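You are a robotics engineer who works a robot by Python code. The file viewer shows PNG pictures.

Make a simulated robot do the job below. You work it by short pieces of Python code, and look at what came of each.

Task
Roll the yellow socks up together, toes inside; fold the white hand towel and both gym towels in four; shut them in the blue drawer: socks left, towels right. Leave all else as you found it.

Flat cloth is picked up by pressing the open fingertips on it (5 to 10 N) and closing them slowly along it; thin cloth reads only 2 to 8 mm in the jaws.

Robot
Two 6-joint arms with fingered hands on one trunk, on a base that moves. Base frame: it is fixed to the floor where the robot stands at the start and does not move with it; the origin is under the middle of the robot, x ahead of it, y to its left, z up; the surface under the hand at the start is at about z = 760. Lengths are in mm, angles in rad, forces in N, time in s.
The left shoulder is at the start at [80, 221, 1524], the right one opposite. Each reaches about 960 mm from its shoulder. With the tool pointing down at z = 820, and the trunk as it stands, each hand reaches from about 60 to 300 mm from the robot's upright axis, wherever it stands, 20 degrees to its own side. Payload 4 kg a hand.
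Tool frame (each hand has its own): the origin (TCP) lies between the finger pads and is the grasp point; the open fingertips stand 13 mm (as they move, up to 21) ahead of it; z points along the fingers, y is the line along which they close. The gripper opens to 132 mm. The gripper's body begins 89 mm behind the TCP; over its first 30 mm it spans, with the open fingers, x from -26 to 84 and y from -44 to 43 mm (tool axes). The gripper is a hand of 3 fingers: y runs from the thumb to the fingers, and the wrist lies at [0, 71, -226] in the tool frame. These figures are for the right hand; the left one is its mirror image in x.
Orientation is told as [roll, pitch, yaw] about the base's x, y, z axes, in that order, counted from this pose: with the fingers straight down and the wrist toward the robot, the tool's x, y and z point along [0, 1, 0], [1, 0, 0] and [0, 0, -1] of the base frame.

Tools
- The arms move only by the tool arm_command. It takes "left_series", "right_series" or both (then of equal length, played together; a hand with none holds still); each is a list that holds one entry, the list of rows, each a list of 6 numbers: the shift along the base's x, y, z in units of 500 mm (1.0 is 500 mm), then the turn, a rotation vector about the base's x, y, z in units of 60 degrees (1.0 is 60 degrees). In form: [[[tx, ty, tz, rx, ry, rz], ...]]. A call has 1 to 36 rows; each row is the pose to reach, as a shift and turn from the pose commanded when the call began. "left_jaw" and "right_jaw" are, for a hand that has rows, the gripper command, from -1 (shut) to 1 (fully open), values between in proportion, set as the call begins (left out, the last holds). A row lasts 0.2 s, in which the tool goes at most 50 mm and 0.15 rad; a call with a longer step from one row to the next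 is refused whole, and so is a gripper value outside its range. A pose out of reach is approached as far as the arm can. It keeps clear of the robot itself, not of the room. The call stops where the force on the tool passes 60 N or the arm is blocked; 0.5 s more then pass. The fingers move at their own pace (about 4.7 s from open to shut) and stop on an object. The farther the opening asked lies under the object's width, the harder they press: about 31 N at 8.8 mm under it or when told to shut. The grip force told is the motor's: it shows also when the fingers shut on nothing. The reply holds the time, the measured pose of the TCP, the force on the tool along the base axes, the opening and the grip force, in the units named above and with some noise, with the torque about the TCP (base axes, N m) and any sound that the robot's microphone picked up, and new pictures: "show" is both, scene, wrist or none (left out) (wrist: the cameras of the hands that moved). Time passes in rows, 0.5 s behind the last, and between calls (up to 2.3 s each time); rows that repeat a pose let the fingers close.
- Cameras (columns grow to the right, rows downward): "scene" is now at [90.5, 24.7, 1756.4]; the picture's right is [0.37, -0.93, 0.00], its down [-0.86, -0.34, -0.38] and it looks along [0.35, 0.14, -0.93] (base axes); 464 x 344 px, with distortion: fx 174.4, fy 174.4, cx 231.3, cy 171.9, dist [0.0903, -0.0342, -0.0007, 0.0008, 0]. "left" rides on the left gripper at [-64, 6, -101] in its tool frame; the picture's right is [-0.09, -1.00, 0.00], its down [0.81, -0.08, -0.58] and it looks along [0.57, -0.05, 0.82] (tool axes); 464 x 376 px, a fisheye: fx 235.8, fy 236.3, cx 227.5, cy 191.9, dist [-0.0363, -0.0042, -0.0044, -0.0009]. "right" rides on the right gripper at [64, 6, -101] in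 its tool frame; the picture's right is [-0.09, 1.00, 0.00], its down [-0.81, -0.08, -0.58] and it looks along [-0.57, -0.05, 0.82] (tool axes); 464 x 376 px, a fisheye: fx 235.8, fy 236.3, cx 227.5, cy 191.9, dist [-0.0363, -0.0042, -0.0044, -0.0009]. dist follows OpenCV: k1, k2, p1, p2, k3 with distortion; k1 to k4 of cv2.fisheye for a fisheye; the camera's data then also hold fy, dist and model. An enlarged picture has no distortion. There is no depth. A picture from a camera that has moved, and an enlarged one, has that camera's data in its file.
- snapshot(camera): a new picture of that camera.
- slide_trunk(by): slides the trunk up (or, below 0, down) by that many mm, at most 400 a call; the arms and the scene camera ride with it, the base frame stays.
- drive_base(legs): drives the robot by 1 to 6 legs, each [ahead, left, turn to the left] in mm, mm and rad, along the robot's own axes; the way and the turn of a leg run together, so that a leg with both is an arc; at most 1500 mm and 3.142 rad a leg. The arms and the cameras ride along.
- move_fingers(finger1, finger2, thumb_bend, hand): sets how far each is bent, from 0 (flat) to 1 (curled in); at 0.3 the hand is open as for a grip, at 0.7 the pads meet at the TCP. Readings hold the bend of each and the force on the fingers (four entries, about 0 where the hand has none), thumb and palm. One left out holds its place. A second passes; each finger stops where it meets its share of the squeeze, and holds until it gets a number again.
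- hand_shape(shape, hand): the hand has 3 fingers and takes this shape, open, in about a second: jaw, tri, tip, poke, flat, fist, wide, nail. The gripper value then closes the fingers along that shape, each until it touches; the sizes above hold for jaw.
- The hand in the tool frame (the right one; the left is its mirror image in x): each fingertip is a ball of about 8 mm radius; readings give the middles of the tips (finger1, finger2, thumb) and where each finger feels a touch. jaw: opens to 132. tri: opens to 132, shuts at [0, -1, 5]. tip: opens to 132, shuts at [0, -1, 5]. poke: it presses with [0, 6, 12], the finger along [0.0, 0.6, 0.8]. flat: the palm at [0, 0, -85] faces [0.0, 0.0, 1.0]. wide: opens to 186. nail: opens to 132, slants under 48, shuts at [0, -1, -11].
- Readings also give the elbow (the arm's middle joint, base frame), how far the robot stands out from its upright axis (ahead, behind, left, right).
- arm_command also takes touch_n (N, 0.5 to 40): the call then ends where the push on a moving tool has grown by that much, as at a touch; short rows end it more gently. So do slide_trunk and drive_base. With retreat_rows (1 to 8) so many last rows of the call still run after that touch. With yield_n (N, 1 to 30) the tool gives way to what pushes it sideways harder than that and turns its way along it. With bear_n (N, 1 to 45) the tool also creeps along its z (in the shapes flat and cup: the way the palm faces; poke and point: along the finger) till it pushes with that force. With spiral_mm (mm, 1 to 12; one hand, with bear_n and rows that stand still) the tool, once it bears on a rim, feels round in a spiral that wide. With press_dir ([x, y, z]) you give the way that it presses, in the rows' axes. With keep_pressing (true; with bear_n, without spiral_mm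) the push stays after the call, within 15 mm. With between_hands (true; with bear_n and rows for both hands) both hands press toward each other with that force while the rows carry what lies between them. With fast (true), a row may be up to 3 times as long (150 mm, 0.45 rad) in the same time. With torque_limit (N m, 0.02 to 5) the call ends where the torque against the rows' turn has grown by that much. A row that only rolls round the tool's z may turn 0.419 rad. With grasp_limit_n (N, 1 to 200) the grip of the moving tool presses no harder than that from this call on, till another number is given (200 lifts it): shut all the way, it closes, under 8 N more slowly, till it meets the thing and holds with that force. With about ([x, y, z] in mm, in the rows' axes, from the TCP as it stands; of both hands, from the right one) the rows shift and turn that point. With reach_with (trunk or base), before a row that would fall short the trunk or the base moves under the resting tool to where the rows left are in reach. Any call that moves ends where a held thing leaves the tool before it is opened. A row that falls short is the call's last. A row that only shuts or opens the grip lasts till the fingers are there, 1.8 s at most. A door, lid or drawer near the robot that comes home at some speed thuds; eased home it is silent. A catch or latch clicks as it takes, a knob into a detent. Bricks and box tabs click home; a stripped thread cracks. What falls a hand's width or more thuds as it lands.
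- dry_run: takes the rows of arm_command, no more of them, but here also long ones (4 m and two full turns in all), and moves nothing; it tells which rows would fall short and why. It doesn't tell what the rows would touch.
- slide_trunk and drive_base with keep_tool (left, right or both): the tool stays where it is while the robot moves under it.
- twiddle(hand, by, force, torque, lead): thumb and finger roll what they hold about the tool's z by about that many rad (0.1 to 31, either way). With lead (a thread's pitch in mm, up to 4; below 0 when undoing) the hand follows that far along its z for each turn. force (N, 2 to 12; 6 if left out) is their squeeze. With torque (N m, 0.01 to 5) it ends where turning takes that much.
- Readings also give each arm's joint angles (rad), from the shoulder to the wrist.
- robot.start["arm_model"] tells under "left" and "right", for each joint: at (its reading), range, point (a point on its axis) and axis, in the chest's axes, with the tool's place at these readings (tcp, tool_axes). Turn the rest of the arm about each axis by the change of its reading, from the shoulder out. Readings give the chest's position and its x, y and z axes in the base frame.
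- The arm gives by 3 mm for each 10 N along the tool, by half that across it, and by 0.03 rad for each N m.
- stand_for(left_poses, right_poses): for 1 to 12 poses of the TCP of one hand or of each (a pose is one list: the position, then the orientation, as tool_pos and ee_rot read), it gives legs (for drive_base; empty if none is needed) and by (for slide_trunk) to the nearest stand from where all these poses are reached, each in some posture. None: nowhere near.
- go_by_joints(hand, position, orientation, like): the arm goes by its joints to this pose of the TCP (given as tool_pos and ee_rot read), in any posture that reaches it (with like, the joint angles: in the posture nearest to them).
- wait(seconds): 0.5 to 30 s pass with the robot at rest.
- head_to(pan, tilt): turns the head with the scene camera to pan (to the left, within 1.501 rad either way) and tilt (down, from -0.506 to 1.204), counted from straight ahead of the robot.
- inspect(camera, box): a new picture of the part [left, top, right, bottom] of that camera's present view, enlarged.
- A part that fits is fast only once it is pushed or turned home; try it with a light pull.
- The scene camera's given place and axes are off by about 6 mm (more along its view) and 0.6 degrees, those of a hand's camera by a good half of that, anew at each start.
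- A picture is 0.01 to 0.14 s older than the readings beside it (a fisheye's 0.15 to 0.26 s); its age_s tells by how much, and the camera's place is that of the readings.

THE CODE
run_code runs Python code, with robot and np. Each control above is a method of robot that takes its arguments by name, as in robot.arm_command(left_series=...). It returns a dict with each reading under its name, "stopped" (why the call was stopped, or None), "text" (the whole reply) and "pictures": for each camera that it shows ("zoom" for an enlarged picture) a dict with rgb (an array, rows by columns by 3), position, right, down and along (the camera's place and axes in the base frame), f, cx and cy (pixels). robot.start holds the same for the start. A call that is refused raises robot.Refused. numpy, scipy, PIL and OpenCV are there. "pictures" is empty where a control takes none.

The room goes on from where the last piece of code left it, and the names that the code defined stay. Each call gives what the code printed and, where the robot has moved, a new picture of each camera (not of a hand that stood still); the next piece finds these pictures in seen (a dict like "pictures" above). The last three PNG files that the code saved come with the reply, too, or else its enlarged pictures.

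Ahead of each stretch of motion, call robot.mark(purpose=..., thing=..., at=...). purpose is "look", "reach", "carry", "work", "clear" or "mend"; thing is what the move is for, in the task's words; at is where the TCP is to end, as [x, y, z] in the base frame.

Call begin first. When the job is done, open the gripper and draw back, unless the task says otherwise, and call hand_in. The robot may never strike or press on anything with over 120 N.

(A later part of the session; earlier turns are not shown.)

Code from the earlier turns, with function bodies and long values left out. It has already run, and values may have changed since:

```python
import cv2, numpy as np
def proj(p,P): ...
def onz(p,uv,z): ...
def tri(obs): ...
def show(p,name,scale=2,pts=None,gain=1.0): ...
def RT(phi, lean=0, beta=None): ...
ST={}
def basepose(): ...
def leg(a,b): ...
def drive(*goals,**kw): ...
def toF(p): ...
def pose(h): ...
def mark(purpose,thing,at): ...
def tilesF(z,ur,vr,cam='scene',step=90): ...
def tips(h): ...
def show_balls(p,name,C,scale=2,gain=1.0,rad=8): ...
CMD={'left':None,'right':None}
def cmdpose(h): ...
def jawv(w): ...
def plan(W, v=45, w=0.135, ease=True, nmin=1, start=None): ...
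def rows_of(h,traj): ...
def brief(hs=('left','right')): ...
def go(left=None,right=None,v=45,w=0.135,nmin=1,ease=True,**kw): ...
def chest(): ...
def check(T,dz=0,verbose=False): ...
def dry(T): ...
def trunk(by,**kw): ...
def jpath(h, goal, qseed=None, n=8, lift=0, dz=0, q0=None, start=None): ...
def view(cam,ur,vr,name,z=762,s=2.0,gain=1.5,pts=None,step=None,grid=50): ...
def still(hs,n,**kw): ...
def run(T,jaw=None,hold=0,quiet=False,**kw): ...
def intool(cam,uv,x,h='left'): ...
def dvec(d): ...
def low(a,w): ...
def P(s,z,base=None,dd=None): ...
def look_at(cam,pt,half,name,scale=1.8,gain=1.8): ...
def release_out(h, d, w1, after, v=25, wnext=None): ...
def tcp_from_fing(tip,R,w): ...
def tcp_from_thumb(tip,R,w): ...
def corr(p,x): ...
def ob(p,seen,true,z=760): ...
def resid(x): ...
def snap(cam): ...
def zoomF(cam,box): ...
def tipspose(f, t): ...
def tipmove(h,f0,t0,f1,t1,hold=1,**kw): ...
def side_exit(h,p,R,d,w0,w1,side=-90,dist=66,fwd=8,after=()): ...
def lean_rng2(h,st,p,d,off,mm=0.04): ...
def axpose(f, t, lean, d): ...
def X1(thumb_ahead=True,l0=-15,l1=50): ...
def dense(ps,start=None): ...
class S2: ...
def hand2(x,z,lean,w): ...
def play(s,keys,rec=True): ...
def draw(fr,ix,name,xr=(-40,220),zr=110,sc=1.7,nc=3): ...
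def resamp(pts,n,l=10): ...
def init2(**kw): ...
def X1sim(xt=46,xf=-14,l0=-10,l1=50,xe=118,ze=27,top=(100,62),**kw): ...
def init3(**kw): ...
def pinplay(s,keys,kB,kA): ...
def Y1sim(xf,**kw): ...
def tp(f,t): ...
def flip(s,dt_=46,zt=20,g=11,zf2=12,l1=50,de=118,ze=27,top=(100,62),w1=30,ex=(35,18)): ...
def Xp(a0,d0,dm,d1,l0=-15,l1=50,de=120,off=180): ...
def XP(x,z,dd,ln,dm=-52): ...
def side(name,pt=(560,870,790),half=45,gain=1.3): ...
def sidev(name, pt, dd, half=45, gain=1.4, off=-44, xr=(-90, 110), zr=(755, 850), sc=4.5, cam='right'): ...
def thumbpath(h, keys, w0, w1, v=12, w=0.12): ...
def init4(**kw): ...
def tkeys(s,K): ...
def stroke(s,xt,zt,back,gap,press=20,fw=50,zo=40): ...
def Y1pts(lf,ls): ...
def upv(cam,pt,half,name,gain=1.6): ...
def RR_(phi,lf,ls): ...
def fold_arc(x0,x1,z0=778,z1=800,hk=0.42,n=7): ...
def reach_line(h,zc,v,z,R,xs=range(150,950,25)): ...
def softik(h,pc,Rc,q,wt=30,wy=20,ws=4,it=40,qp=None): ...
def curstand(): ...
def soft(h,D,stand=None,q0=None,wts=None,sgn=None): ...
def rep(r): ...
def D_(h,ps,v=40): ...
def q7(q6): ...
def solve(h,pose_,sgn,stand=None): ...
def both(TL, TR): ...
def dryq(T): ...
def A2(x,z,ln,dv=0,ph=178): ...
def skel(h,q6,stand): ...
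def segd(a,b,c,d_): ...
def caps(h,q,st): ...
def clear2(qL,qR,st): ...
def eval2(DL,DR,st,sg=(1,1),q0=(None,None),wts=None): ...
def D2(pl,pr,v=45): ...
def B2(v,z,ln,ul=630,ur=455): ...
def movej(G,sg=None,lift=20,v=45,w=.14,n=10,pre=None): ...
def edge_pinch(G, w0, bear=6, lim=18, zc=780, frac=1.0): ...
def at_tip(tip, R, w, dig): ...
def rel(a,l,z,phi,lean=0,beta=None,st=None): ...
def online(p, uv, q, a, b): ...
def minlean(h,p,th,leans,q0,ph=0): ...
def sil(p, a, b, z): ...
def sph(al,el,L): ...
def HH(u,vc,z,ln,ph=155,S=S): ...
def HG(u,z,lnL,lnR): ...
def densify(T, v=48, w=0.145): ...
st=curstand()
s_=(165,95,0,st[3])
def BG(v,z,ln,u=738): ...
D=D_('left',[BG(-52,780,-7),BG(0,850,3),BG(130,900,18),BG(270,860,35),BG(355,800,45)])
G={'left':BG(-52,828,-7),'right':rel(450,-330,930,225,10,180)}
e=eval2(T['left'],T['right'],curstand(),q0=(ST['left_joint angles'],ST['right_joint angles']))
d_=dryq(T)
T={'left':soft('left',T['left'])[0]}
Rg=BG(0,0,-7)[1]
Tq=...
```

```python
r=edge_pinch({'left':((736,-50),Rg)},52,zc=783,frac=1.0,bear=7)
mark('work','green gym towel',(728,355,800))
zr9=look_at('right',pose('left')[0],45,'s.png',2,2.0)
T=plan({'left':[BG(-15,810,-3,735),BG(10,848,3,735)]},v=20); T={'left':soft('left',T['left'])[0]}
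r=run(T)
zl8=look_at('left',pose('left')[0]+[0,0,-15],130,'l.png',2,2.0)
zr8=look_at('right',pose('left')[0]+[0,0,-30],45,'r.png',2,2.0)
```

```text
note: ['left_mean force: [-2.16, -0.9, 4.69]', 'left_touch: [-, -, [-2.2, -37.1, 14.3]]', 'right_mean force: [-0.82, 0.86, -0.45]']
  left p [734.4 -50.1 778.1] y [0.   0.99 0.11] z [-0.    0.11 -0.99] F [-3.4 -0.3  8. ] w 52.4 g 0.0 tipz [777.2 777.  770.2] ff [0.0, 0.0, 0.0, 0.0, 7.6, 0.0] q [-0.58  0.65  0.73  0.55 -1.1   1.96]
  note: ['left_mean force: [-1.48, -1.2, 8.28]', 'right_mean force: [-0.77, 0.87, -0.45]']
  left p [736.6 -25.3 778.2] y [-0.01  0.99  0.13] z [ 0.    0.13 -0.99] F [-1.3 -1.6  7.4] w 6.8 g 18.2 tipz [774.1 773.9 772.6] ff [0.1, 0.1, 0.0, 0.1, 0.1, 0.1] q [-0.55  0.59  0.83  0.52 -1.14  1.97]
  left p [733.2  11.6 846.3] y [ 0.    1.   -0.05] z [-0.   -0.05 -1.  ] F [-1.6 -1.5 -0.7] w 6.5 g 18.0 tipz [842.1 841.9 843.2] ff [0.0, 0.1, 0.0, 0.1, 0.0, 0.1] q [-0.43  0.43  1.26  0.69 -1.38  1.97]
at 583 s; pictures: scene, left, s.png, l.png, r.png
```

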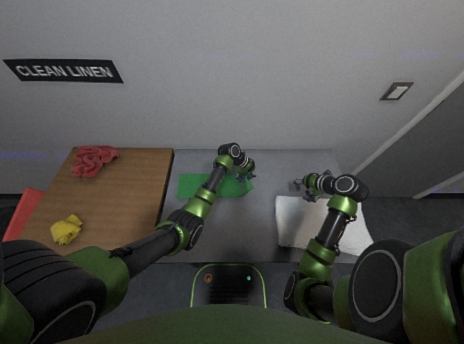

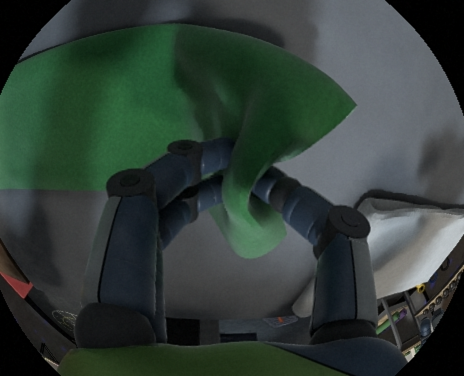

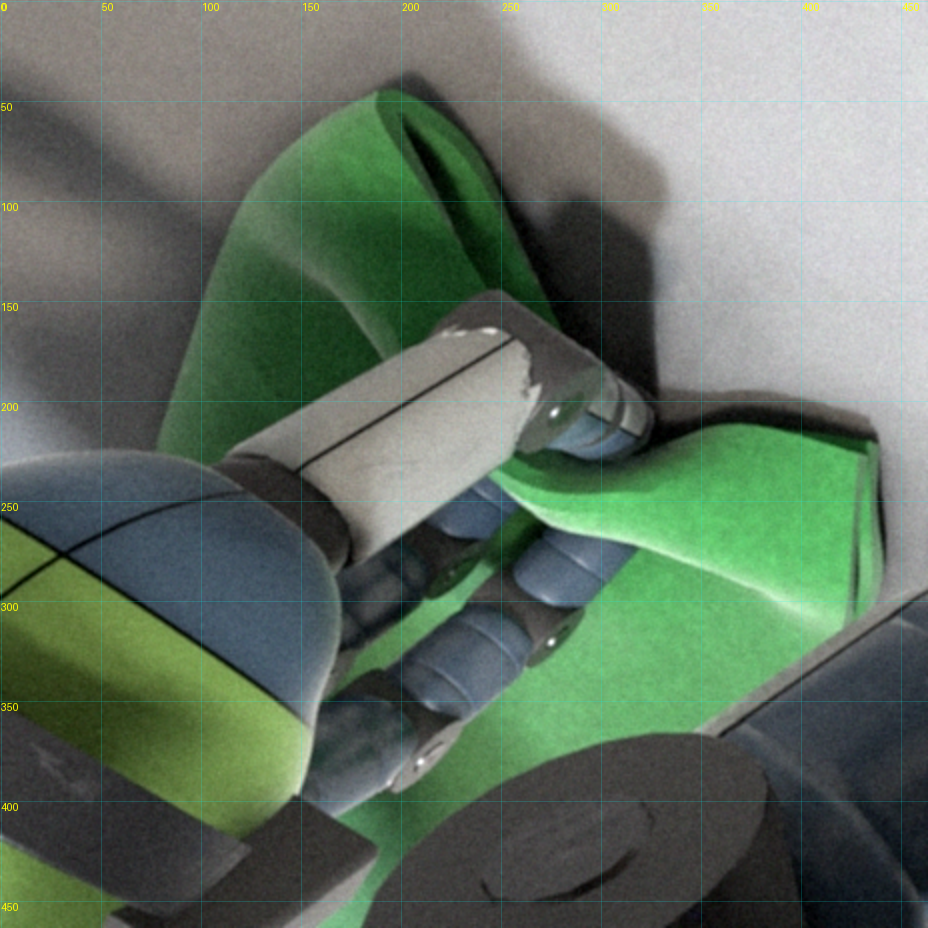

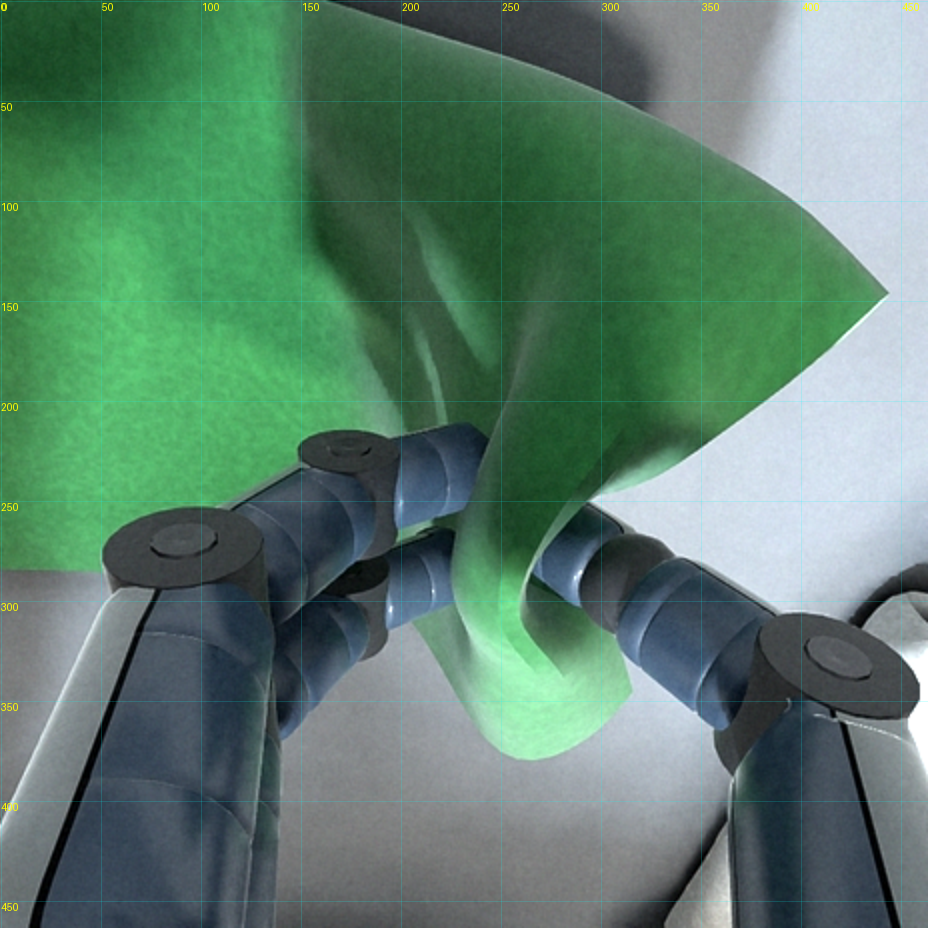

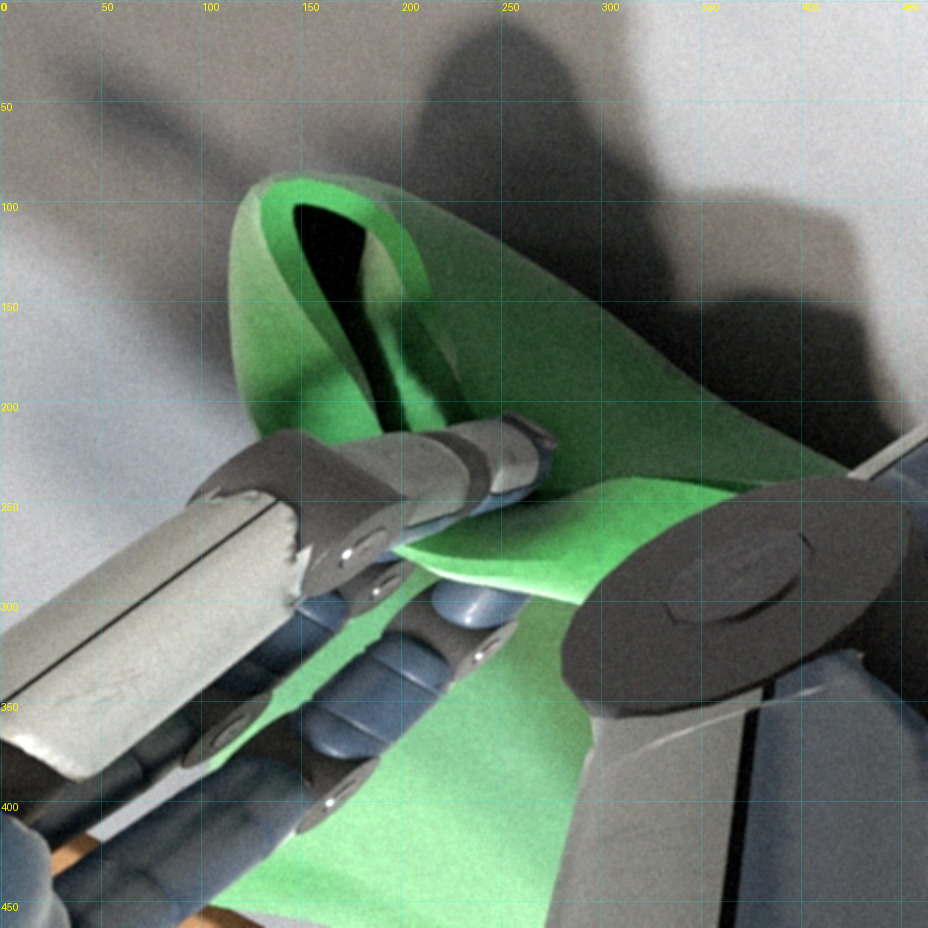

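```python
T=plan({'left':[BG(70,890,12,734),BG(170,905,26,733),BG(265,865,42,731),BG(325,812,55,728)]},v=28); rs=soft('left',T['left']); print(rep(rs)); T=densify({'left':rs[0]}); d_=dryq(T); print(d_)
if 'every row' in d_[0]:
    r=run(T)
    ps=view('scene',(600,880),(100,460),'top.png',s=3,gain=1.6,z=772,step=40)
    zl8=look_at('left',pose('left')[0]+[0,0,-15],150,'l.png',2,2.0)
    zr8=look_at('right',(735,260,790),35,'r.png',2,2.0)
```

```text
start dev [ 0. -0.] max tilt 3 yaw 9 end [ 3. -9.] perr 0.0 dq 0.19
['every row is in reach']
  left p [727.3 326.2 810.1] y [-0.11  0.61 -0.79] z [ 0.11 -0.78 -0.62] F [-3.9 -4.2 -0.2] w 6.1 g 17.8 tipz [804.1 802.5 818.9] ff [0.1, 0.0, 0.0, 0.0, 0.1, 0.0] q [ 0.47  0.49  0.62  1.46 -1.87  1.12]
at 587 s; pictures: scene, left, top.png, l.png, r.png
```

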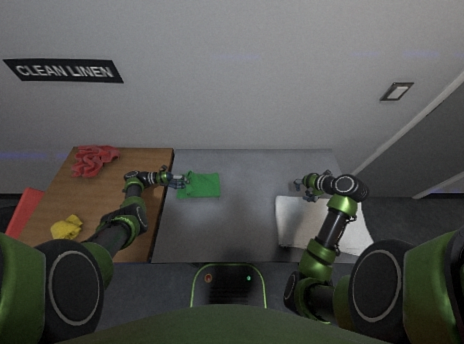

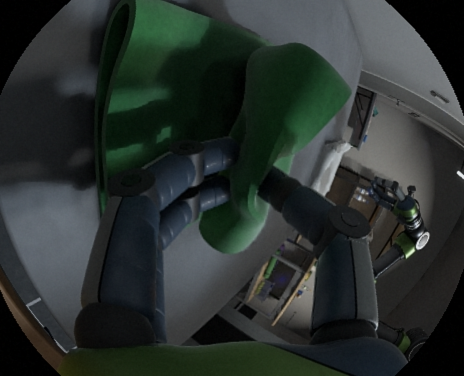

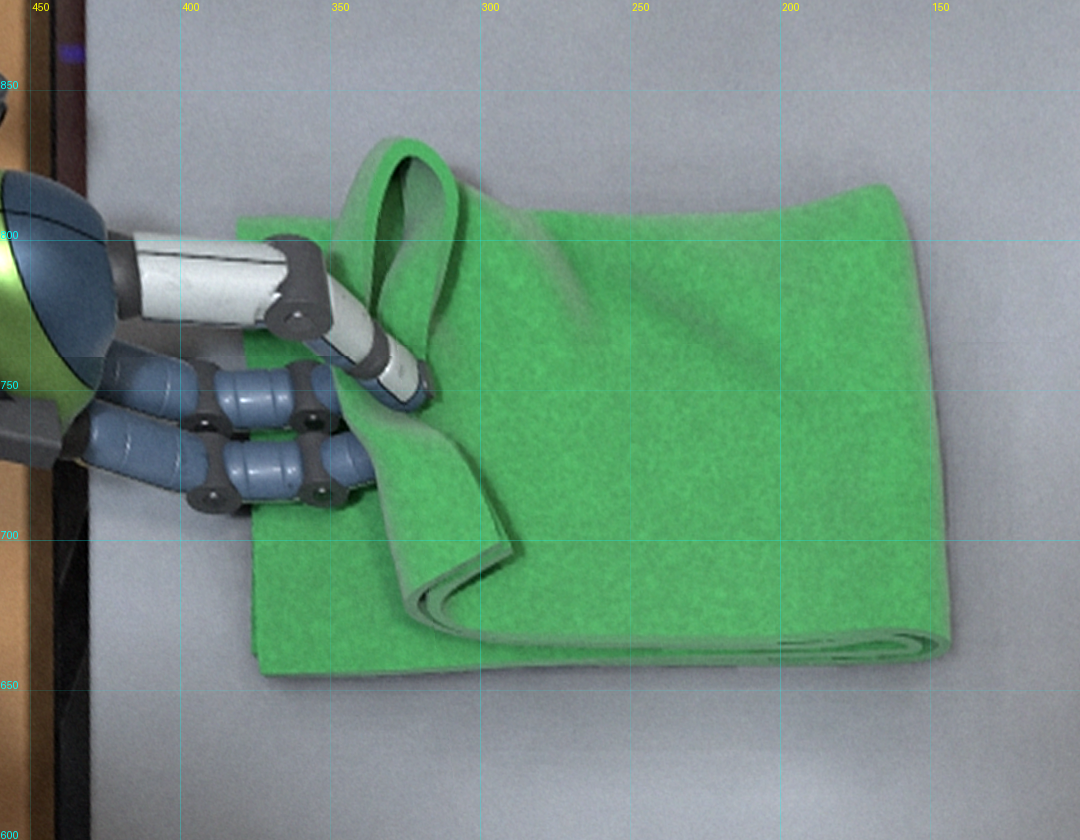

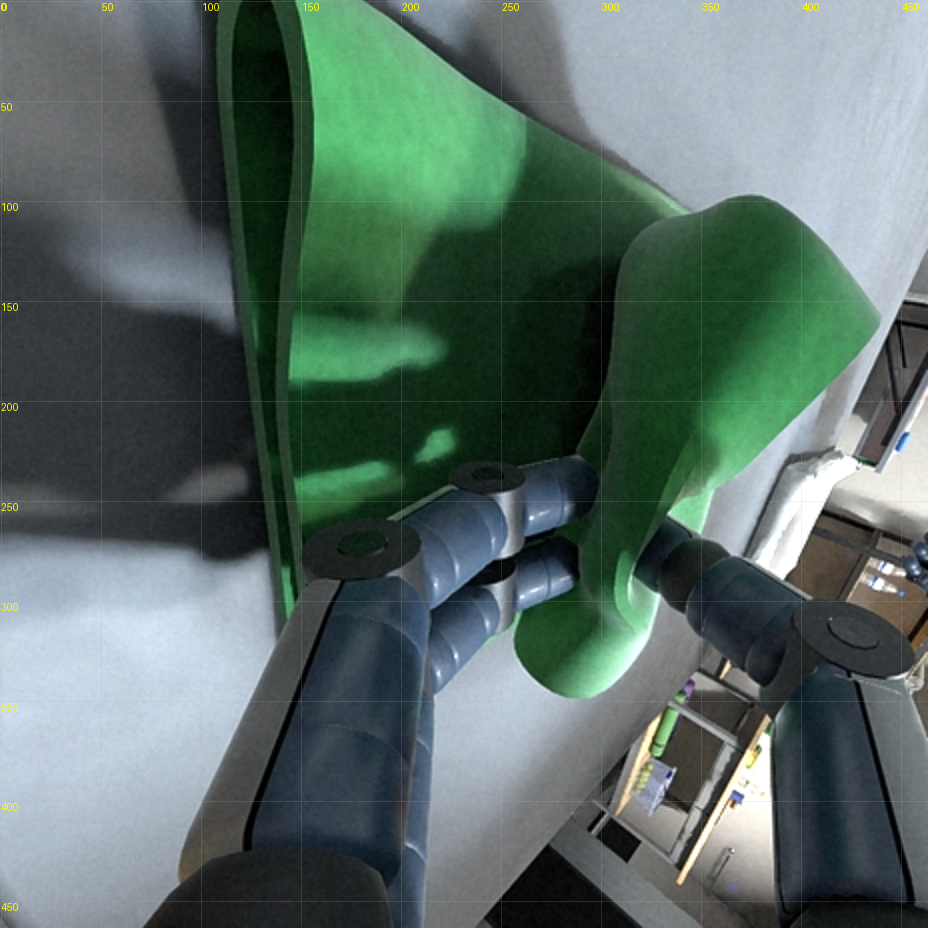

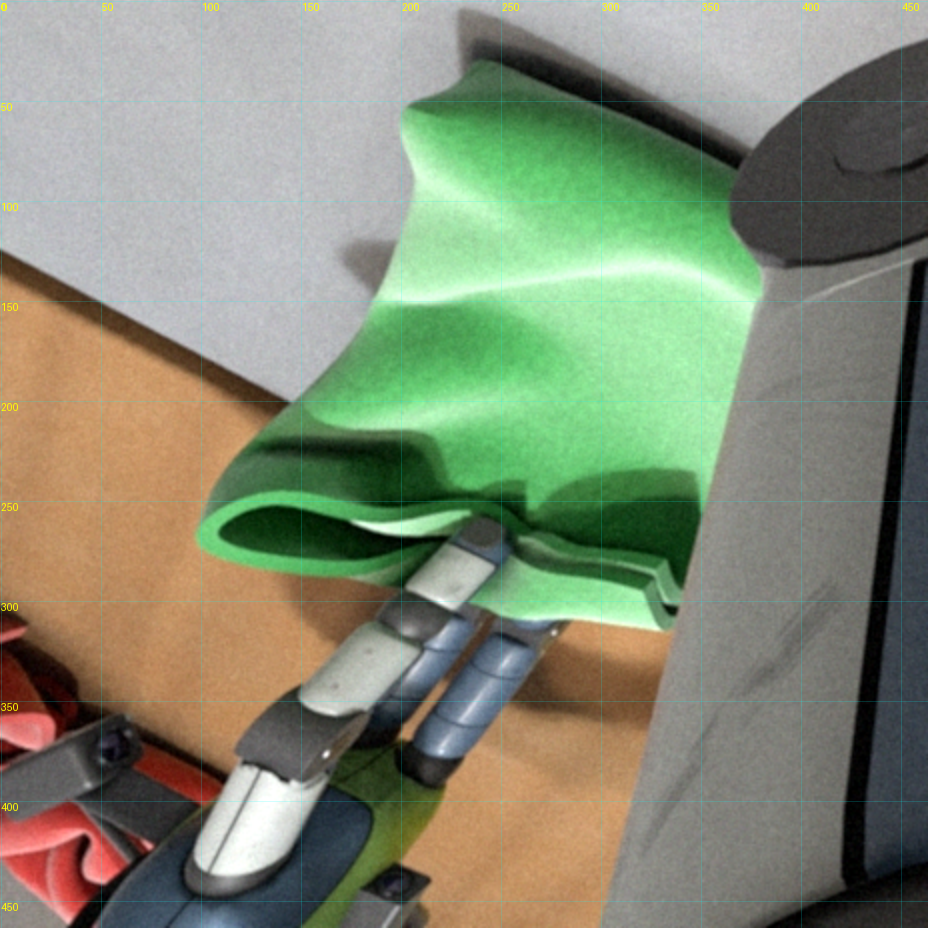

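```python
p,R=cmdpose('left'); w1=36
R1=RT(90,46,90); p1=np.array([725,337,803.])
Ta=soft('left',plan({'left':[(p1,R1)]},v=8,w=0.06)['left']); print(rep(Ta)); R1=Ta[0][-1][1]
r=run({'left':Ta[0]},quiet=True)
mark('clear','green gym towel',(700,440,860))
o=p1-R1[:,1]*(w1-6)/2+[0,3,0]
To=[(p1+(o-p1)*(i+1)/5,R1) for i in range(5)]
Tw=plan({'left':[(o+[0,30,-1],R1),(o+[-5,65,6],R1),(o+[-25,95,55],RT(100,35,110))]},v=20,w=0.08,start={'left':(o,R1)})['left']
rs=soft('left',To+Tw); print(rep(rs)); T=densify({'left':To+rs[0][5:]}); d_=dryq(T); print(d_)
if 'every row' in d_[0]:
    r=run(T,jaw={'left':w1})
    ps=view('scene',(600,880),(100,460),'top.png',s=3,gain=1.6,z=775,step=40)
```

```text
start dev [ 0. -1.] max tilt 1 yaw 6 end [ 1. -6.] perr 0.0 dq 0.03
start dev [ 0. -0.] max tilt 1 yaw 7 end [ 1. -6.] perr 0.0 dq 0.16
['every row is in reach']
  left p [699.4 425.9 866.6] y [-0.19  0.81 -0.55] z [ 0.25 -0.51 -0.83] F [-2.3 -2.9 -0.4] w 37.6 g 0.2 tipz [849.7 846.1 878.4] ff [0.0, 0.1, 0.1, 0.0, 0.0, 0.0] q [ 0.63  0.25  1.36  1.29 -1.87  1.42]
at 592 s; pictures: scene, left, top.png
```

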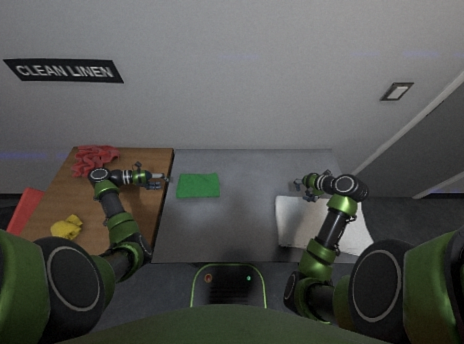

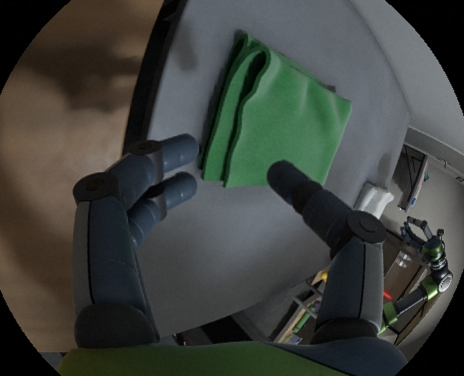

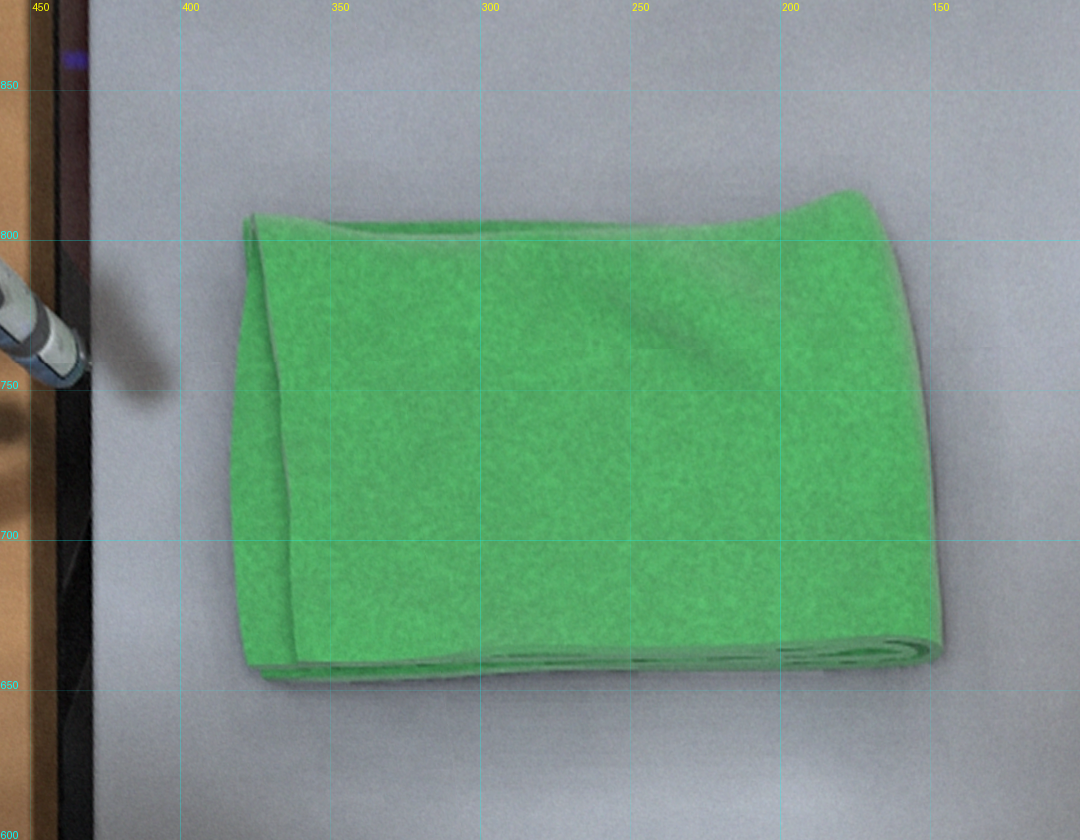

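```python
mark('reach','red gym towel',(790,865,790))
r=drive((90,170,0),(90,620,0),(190,672,0)); CMD['left']=CMD['right']=None; brief()
ps=view('scene',(740,1030),(720,1040),'top.png',s=3.2,gain=1.6,z=778,step=30)
RA=look_at('scene',(915,775,778),9,'a.png',2.2,1.9)
RB=look_at('scene',(800,865,778),10,'b.png',2.2,1.9)
```

```text
drive [[-75.42  71.79   0.  ]
 [  0.   450.     0.  ]
 [100.    52.     0.  ]] stopped None -> [193.7 667.7  -0.1]
  left p [723.9 997.2 867.5] y [-0.19  0.81 -0.55] z [ 0.25 -0.51 -0.83] F [-2.4 -2.7 -0.4] w 37.6 g 0.1 tipz [850.6 847.  879.3] ff [0.0, 0.0, 0.0, 0.0, 0.0, 0.0] q [ 0.63  0.25  1.36  1.29 -1.87  1.42]
  right p [639.9 340.7 930.2] y [-0.7  -0.71 -0.12] z [ 0.18 -0.   -0.98] F [-1.2 -0.3 -0.9] w 27.9 g 0.1 tipz [923.4 920.8 929.9] ff [0.1, 0.1, 0.0, 0.0, 0.0, 0.0] q [ 0.51 -0.1   2.16  0.75 -1.64  2.02]
at 597 s; pictures: scene, right, left, top.png, a.png, b.png
```

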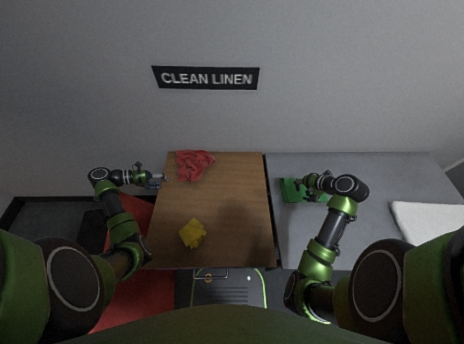

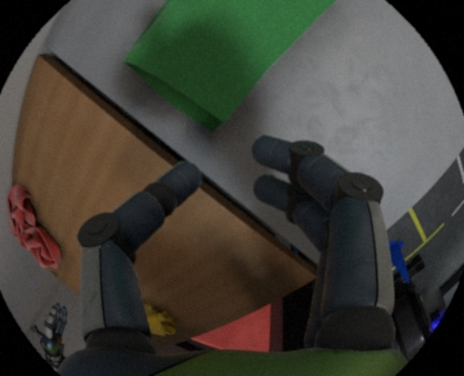

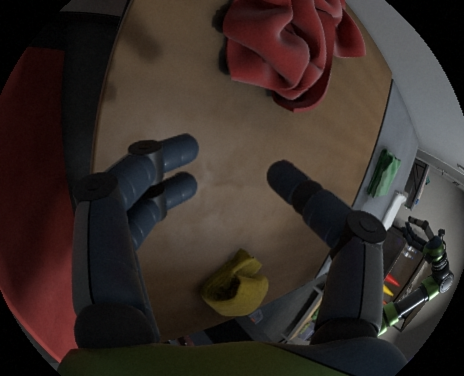

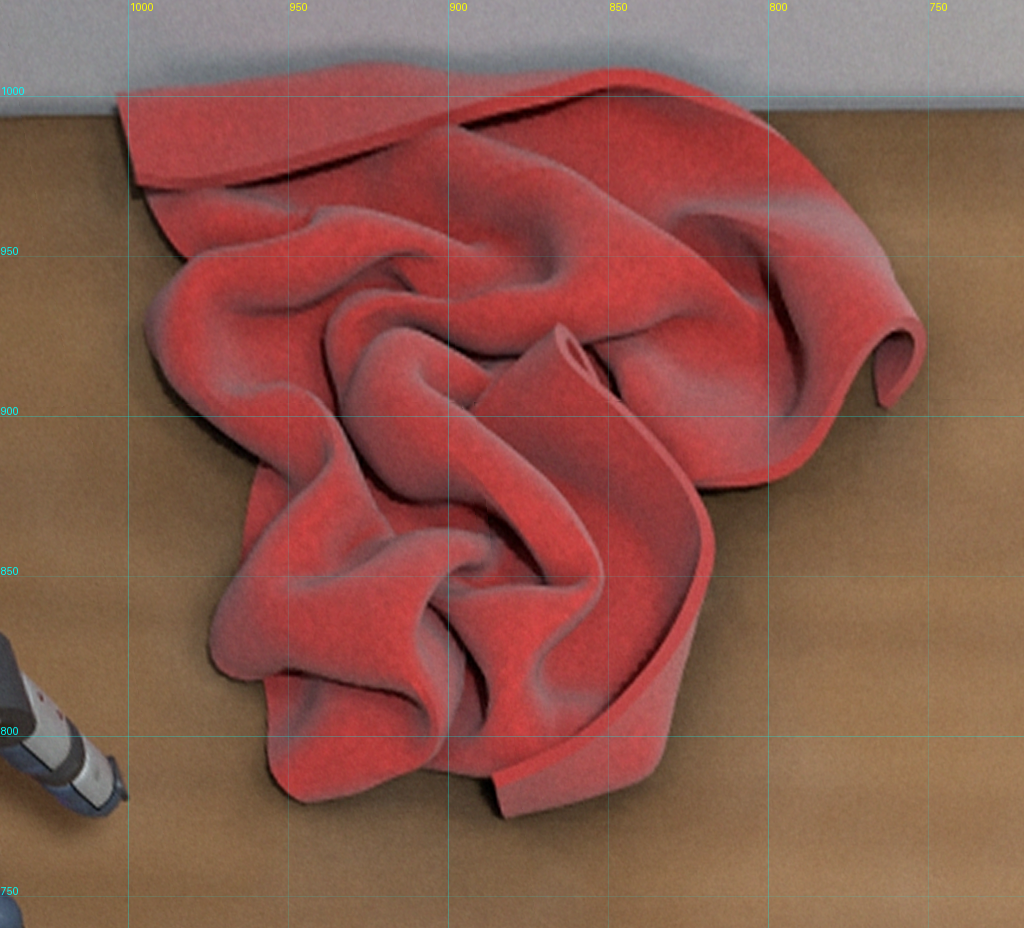

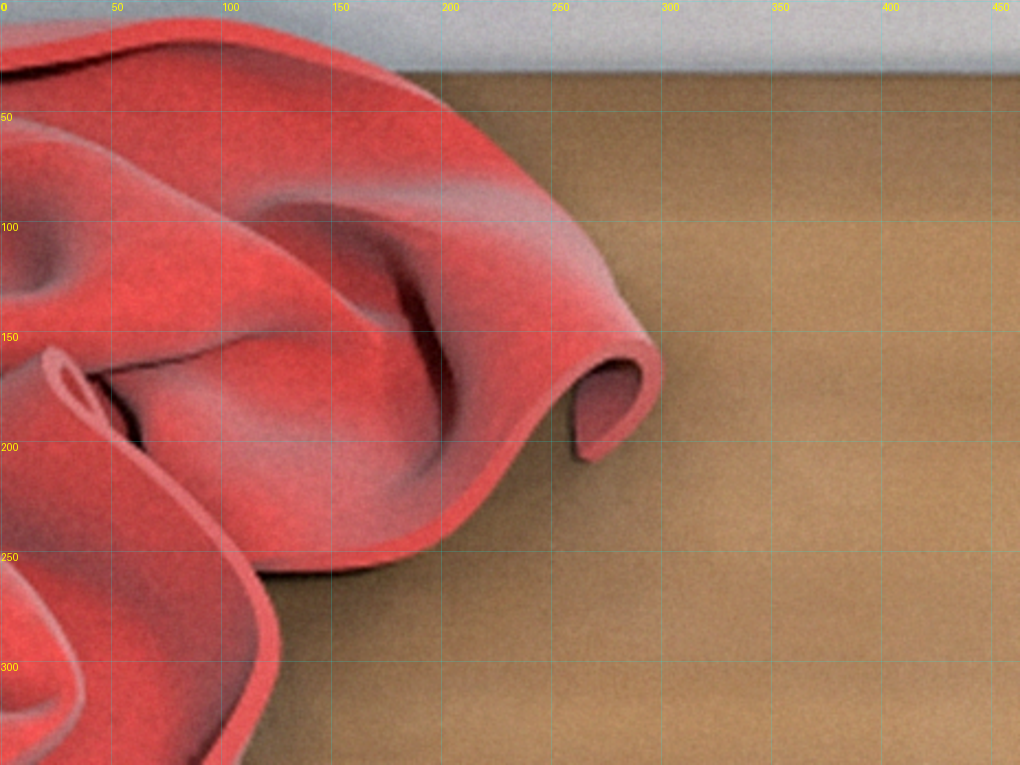

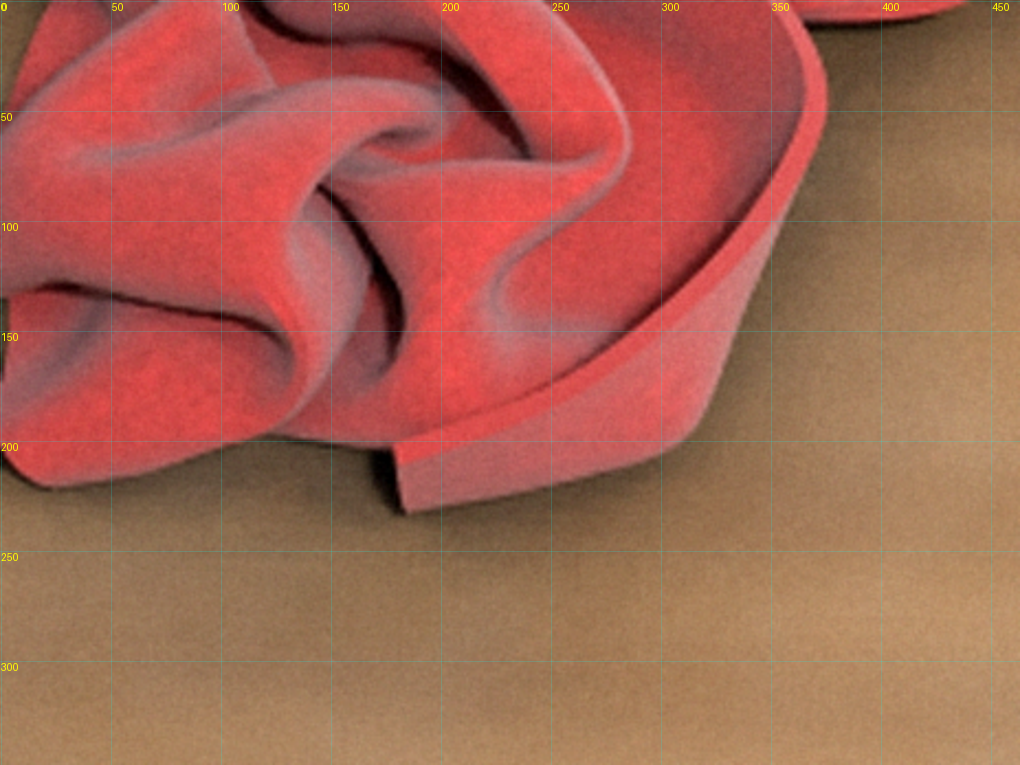

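```python
brief()
print(basepose(), curstand())
view('scene',(560,1030),(600,1080),'a.png',z=775,s=2.0)
pl=snap('left'); show(pl,'b.png',2,gain=1.5)
ps=snap('scene'); show(ps,'c.png',2,gain=1.3)
```

```text
  left p [723.9 997.2 867.5] y [-0.19  0.81 -0.55] z [ 0.25 -0.51 -0.83] F [-2.4 -2.7 -0.4] w 37.6 g 0.1 tipz [850.6 847.  879.3] ff [0.0, 0.0, 0.0, 0.0, 0.0, 0.0] q [ 0.63  0.25  1.36  1.29 -1.87  1.42]
  right p [639.9 340.7 930.2] y [-0.7  -0.71 -0.12] z [ 0.18 -0.   -0.98] F [-1.2 -0.3 -0.9] w 27.9 g 0.1 tipz [923.4 920.8 929.9] ff [0.1, 0.1, 0.0, 0.0, 0.0, 0.0] q [ 0.51 -0.1   2.16  0.75 -1.64  2.02]
(np.float64(193.66417280088817), np.float64(667.7149378090533), np.float64(-0.11144331184576196)) (np.float64(192.3034592022861), np.float64(669.1000221034482), np.float64(-0.11144331184576196), np.float64(1391.1000000000001))
at 597 s; pictures: a.png, b.png, c.png
```

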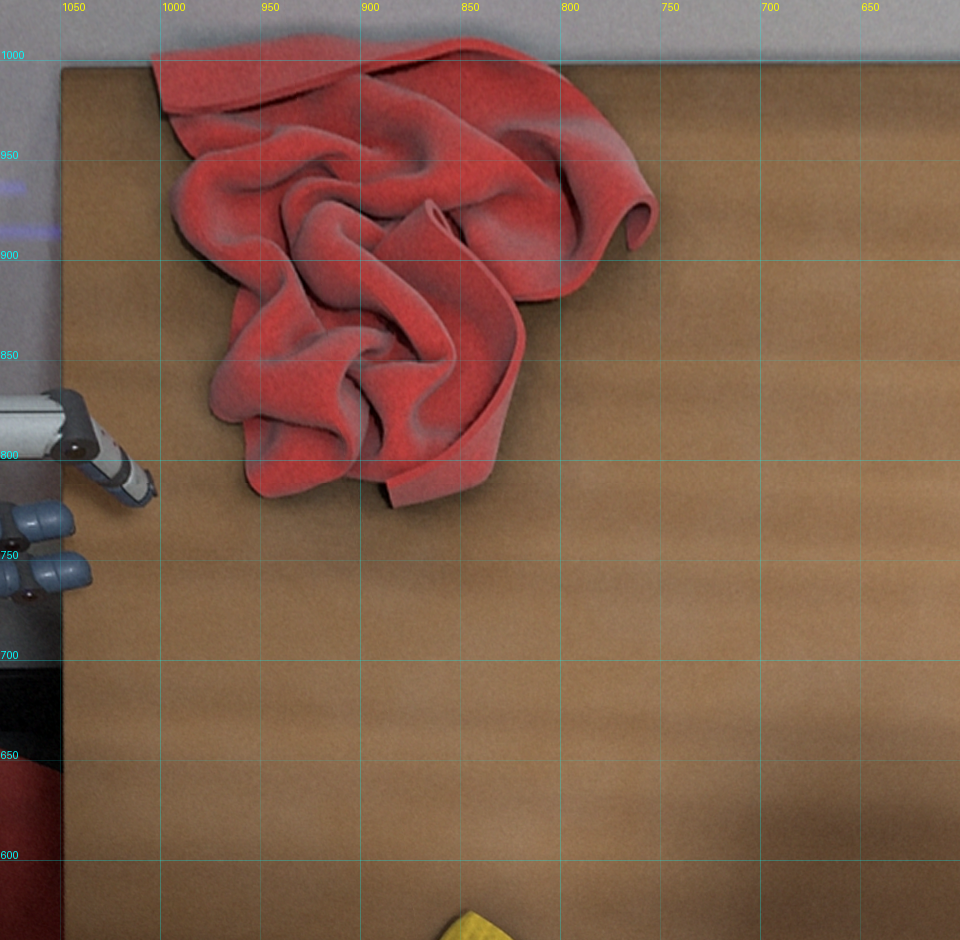

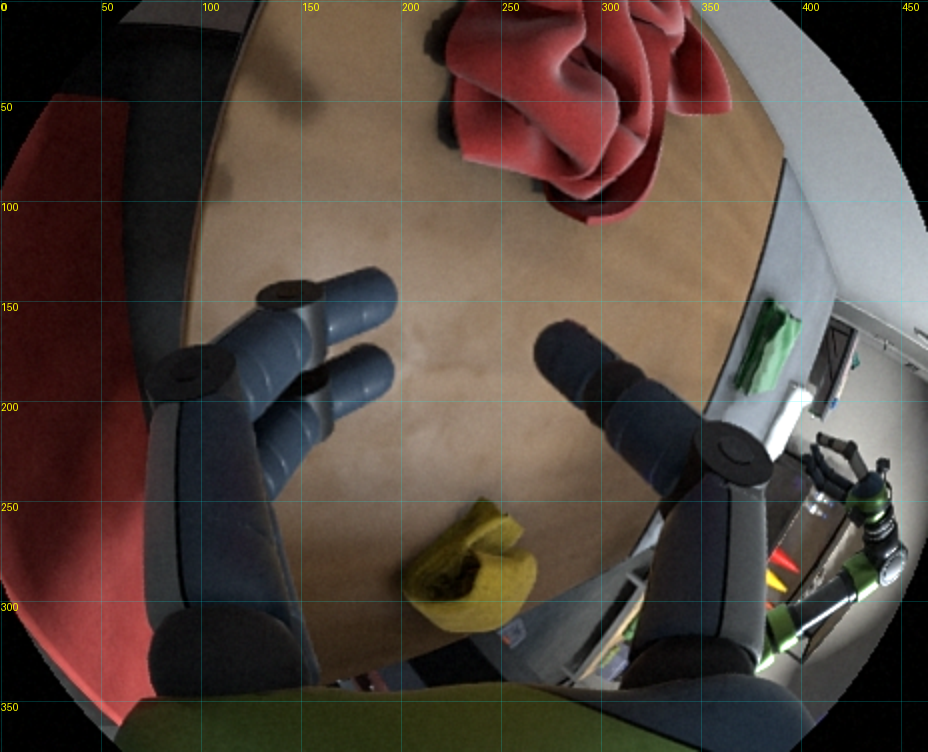

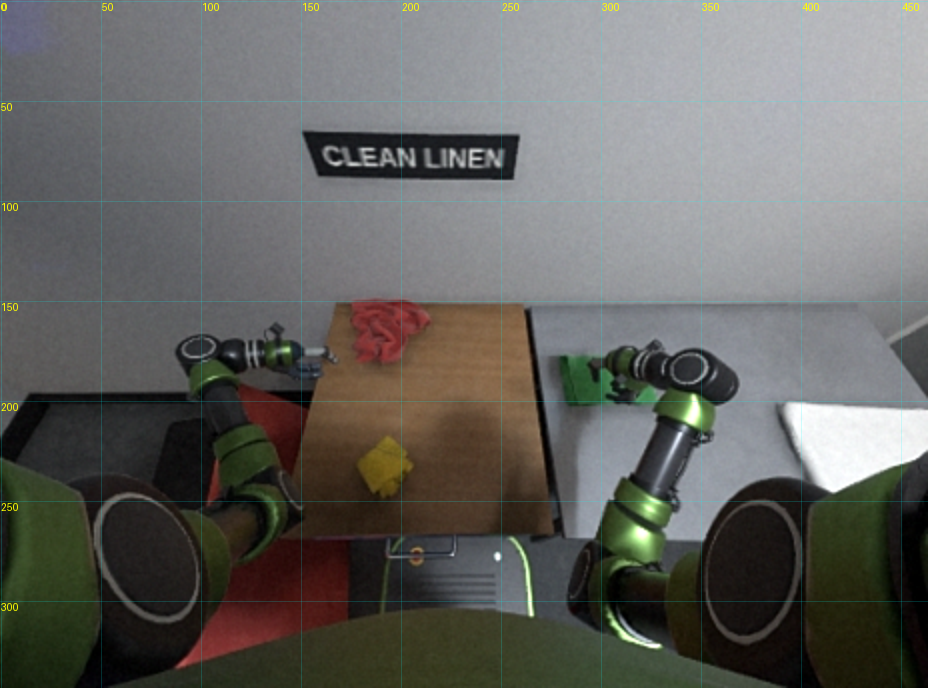

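```python
A1=look_at('scene',(910,770,775),14,'a.png',scale=2,gain=1.8)
A2=look_at('scene',(800,870,780),14,'b.png',scale=2,gain=1.8)
A3=look_at('left',(800,870,780),60,'c.png',scale=2,gain=1.8)
print(A1['position'],A3['position'])
```

```text
[ 291.96  668.19 1632.32] [ 758.14 1072.85  954.8 ]
at 597 s; pictures: a.png, b.png, c.png
```

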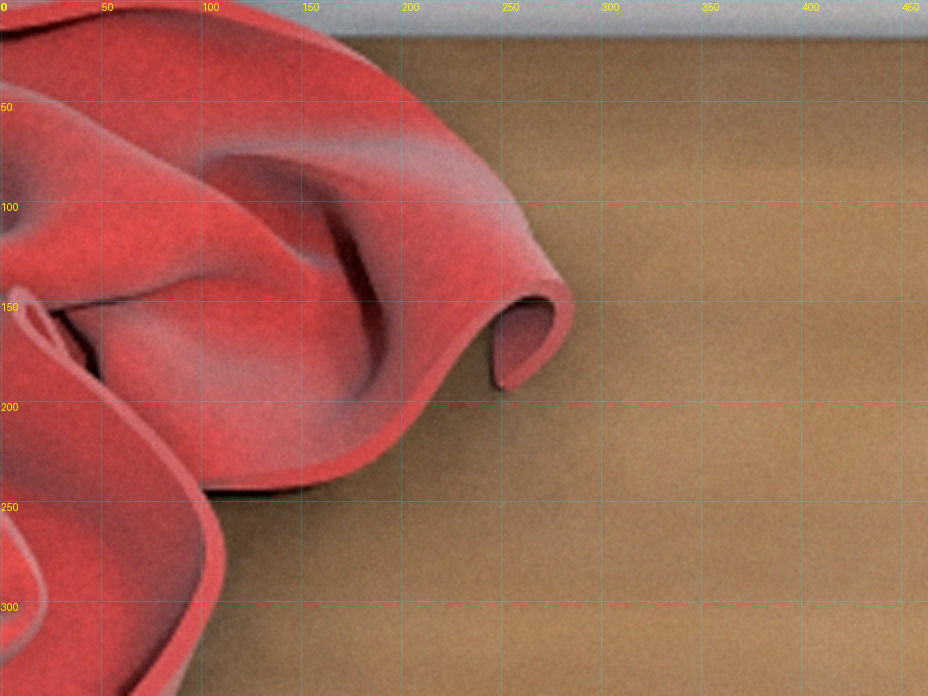

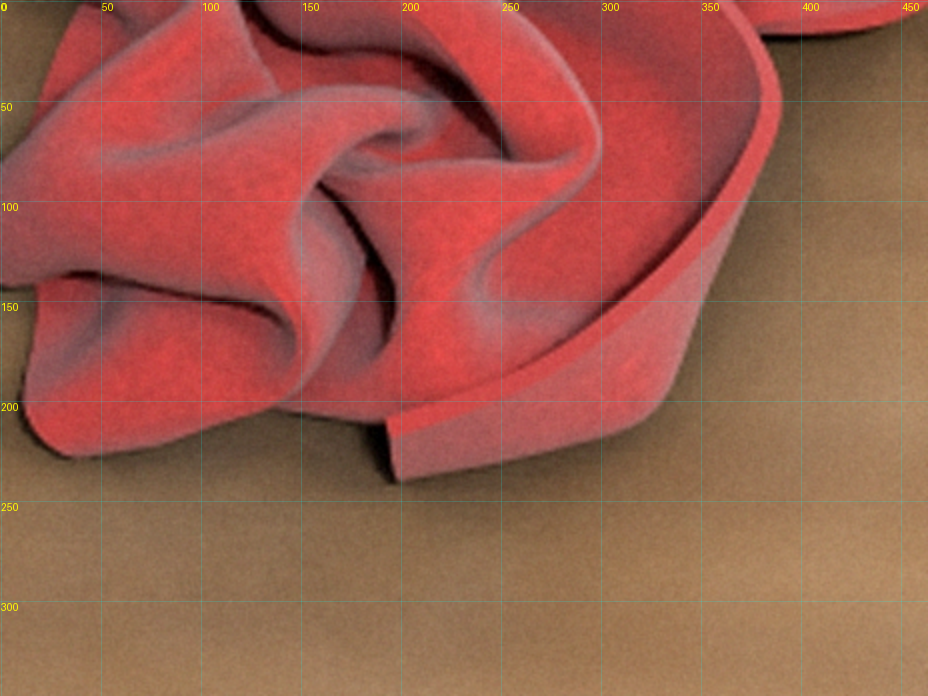

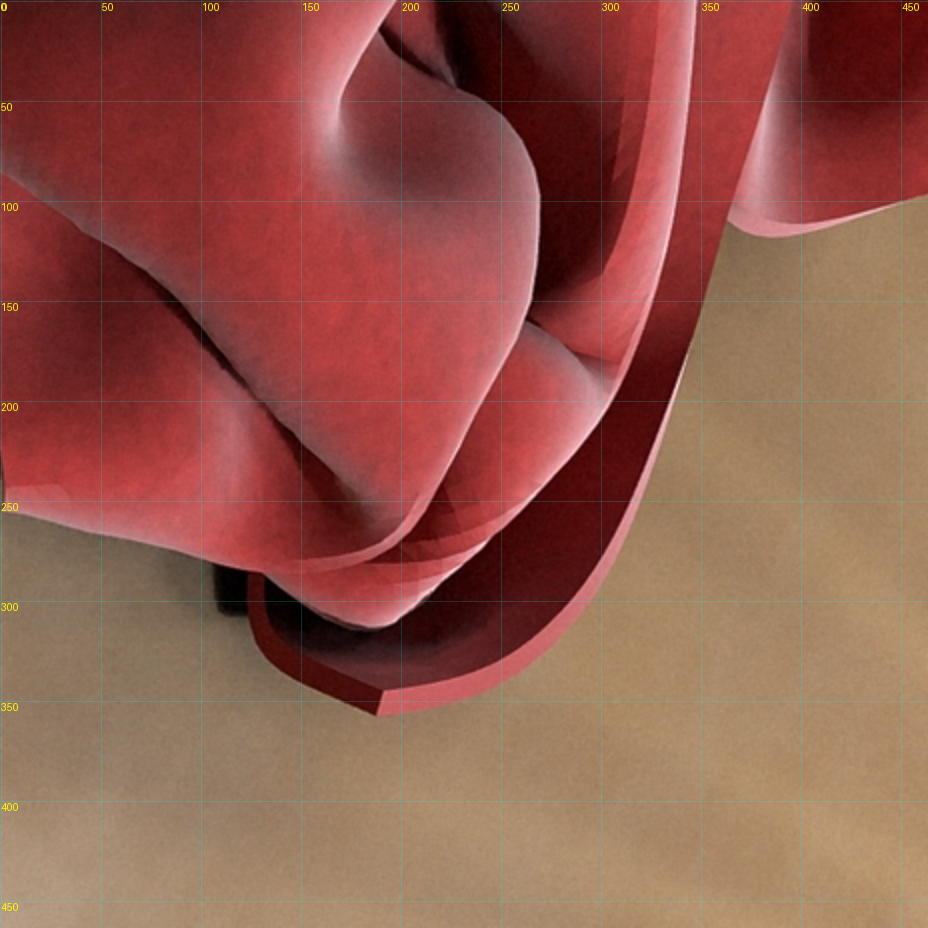

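```python
X,e=tri([(A2,(194,213)),(A3,(189,351))]); print('R1',X.round(1),e)
# strip's top edge
for uv in [(250,187),(300,157),(350,108),(385,50)]:
    best=None
    for a,b in [((189,351),(240,342)),((240,342),(280,310)),((280,310),(310,260)),((310,260),(335,195)),((335,195),(365,100)),((365,100),(393,0))]:
        P=online(A2,uv,A3,a,b); q=proj(A3,P).ravel(); t=np.dot(q-a,np.subtract(b,a))/np.sum(np.subtract(b,a)**2.)
        if -0.1<=t<=1.1: print(uv,P.round(1),round(t,2))
for z in (768,775,782):
    print(z,[onz(A3,np.array([uv]),z)[0].round(0)[:2].tolist() for uv in [(135,287),(185,313),(245,270),(305,198),(190,275),(230,215),(265,150)]])
print('short edge',[onz(A3,np.array([uv]),z)[0].round(0).tolist() for uv,z in [((135,328),770),((126,290),764)]])
for z in (763,775,790): print(z,[onz(A1,np.array([uv]),z)[0].round(0)[:2].tolist() for uv in [(251,192),(281,152),(265,143),(235,170),(200,218),(150,240)]])
```

```text
R1 [775.9 880.2 798.2] [1.2236499609235139, 1.223649960923336]
(250, 187) [784.5 860.3 800.5] 0.87
(300, 157) [798.2 843.1 799.8] 0.82
(350, 108) [823.  827.1 795.4] 1.08
(350, 108) [823.2 827.1 795.1] 0.07
(385, 50) [855.3 817.3 787.3] 0.26
768 [[794.0, 883.0], [793.0, 852.0], [816.0, 826.0], [850.0, 806.0], [805.0, 857.0], [830.0, 847.0], [854.0, 840.0]]
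775 [[792.0, 890.0], [792.0, 861.0], [814.0, 835.0], [846.0, 816.0], [804.0, 865.0], [827.0, 855.0], [850.0, 849.0]]
782 [[791.0, 898.0], [790.0, 869.0], [812.0, 845.0], [843.0, 826.0], [802.0, 873.0], [824.0, 864.0], [847.0, 858.0]]
short edge [[781.0, 879.0, 770.0], [792.0, 883.0, 764.0]]
763 [[915.0, 766.0], [935.0, 754.0], [940.0, 761.0], [926.0, 773.0], [901.0, 786.0], [890.0, 806.0]]
775 [[906.0, 764.0], [927.0, 753.0], [931.0, 760.0], [917.0, 771.0], [893.0, 784.0], [882.0, 804.0]]
790 [[895.0, 763.0], [915.0, 752.0], [920.0, 758.0], [906.0, 770.0], [883.0, 782.0], [872.0, 801.0]]
at 597 s; pictures: none, as the robot has not moved
```

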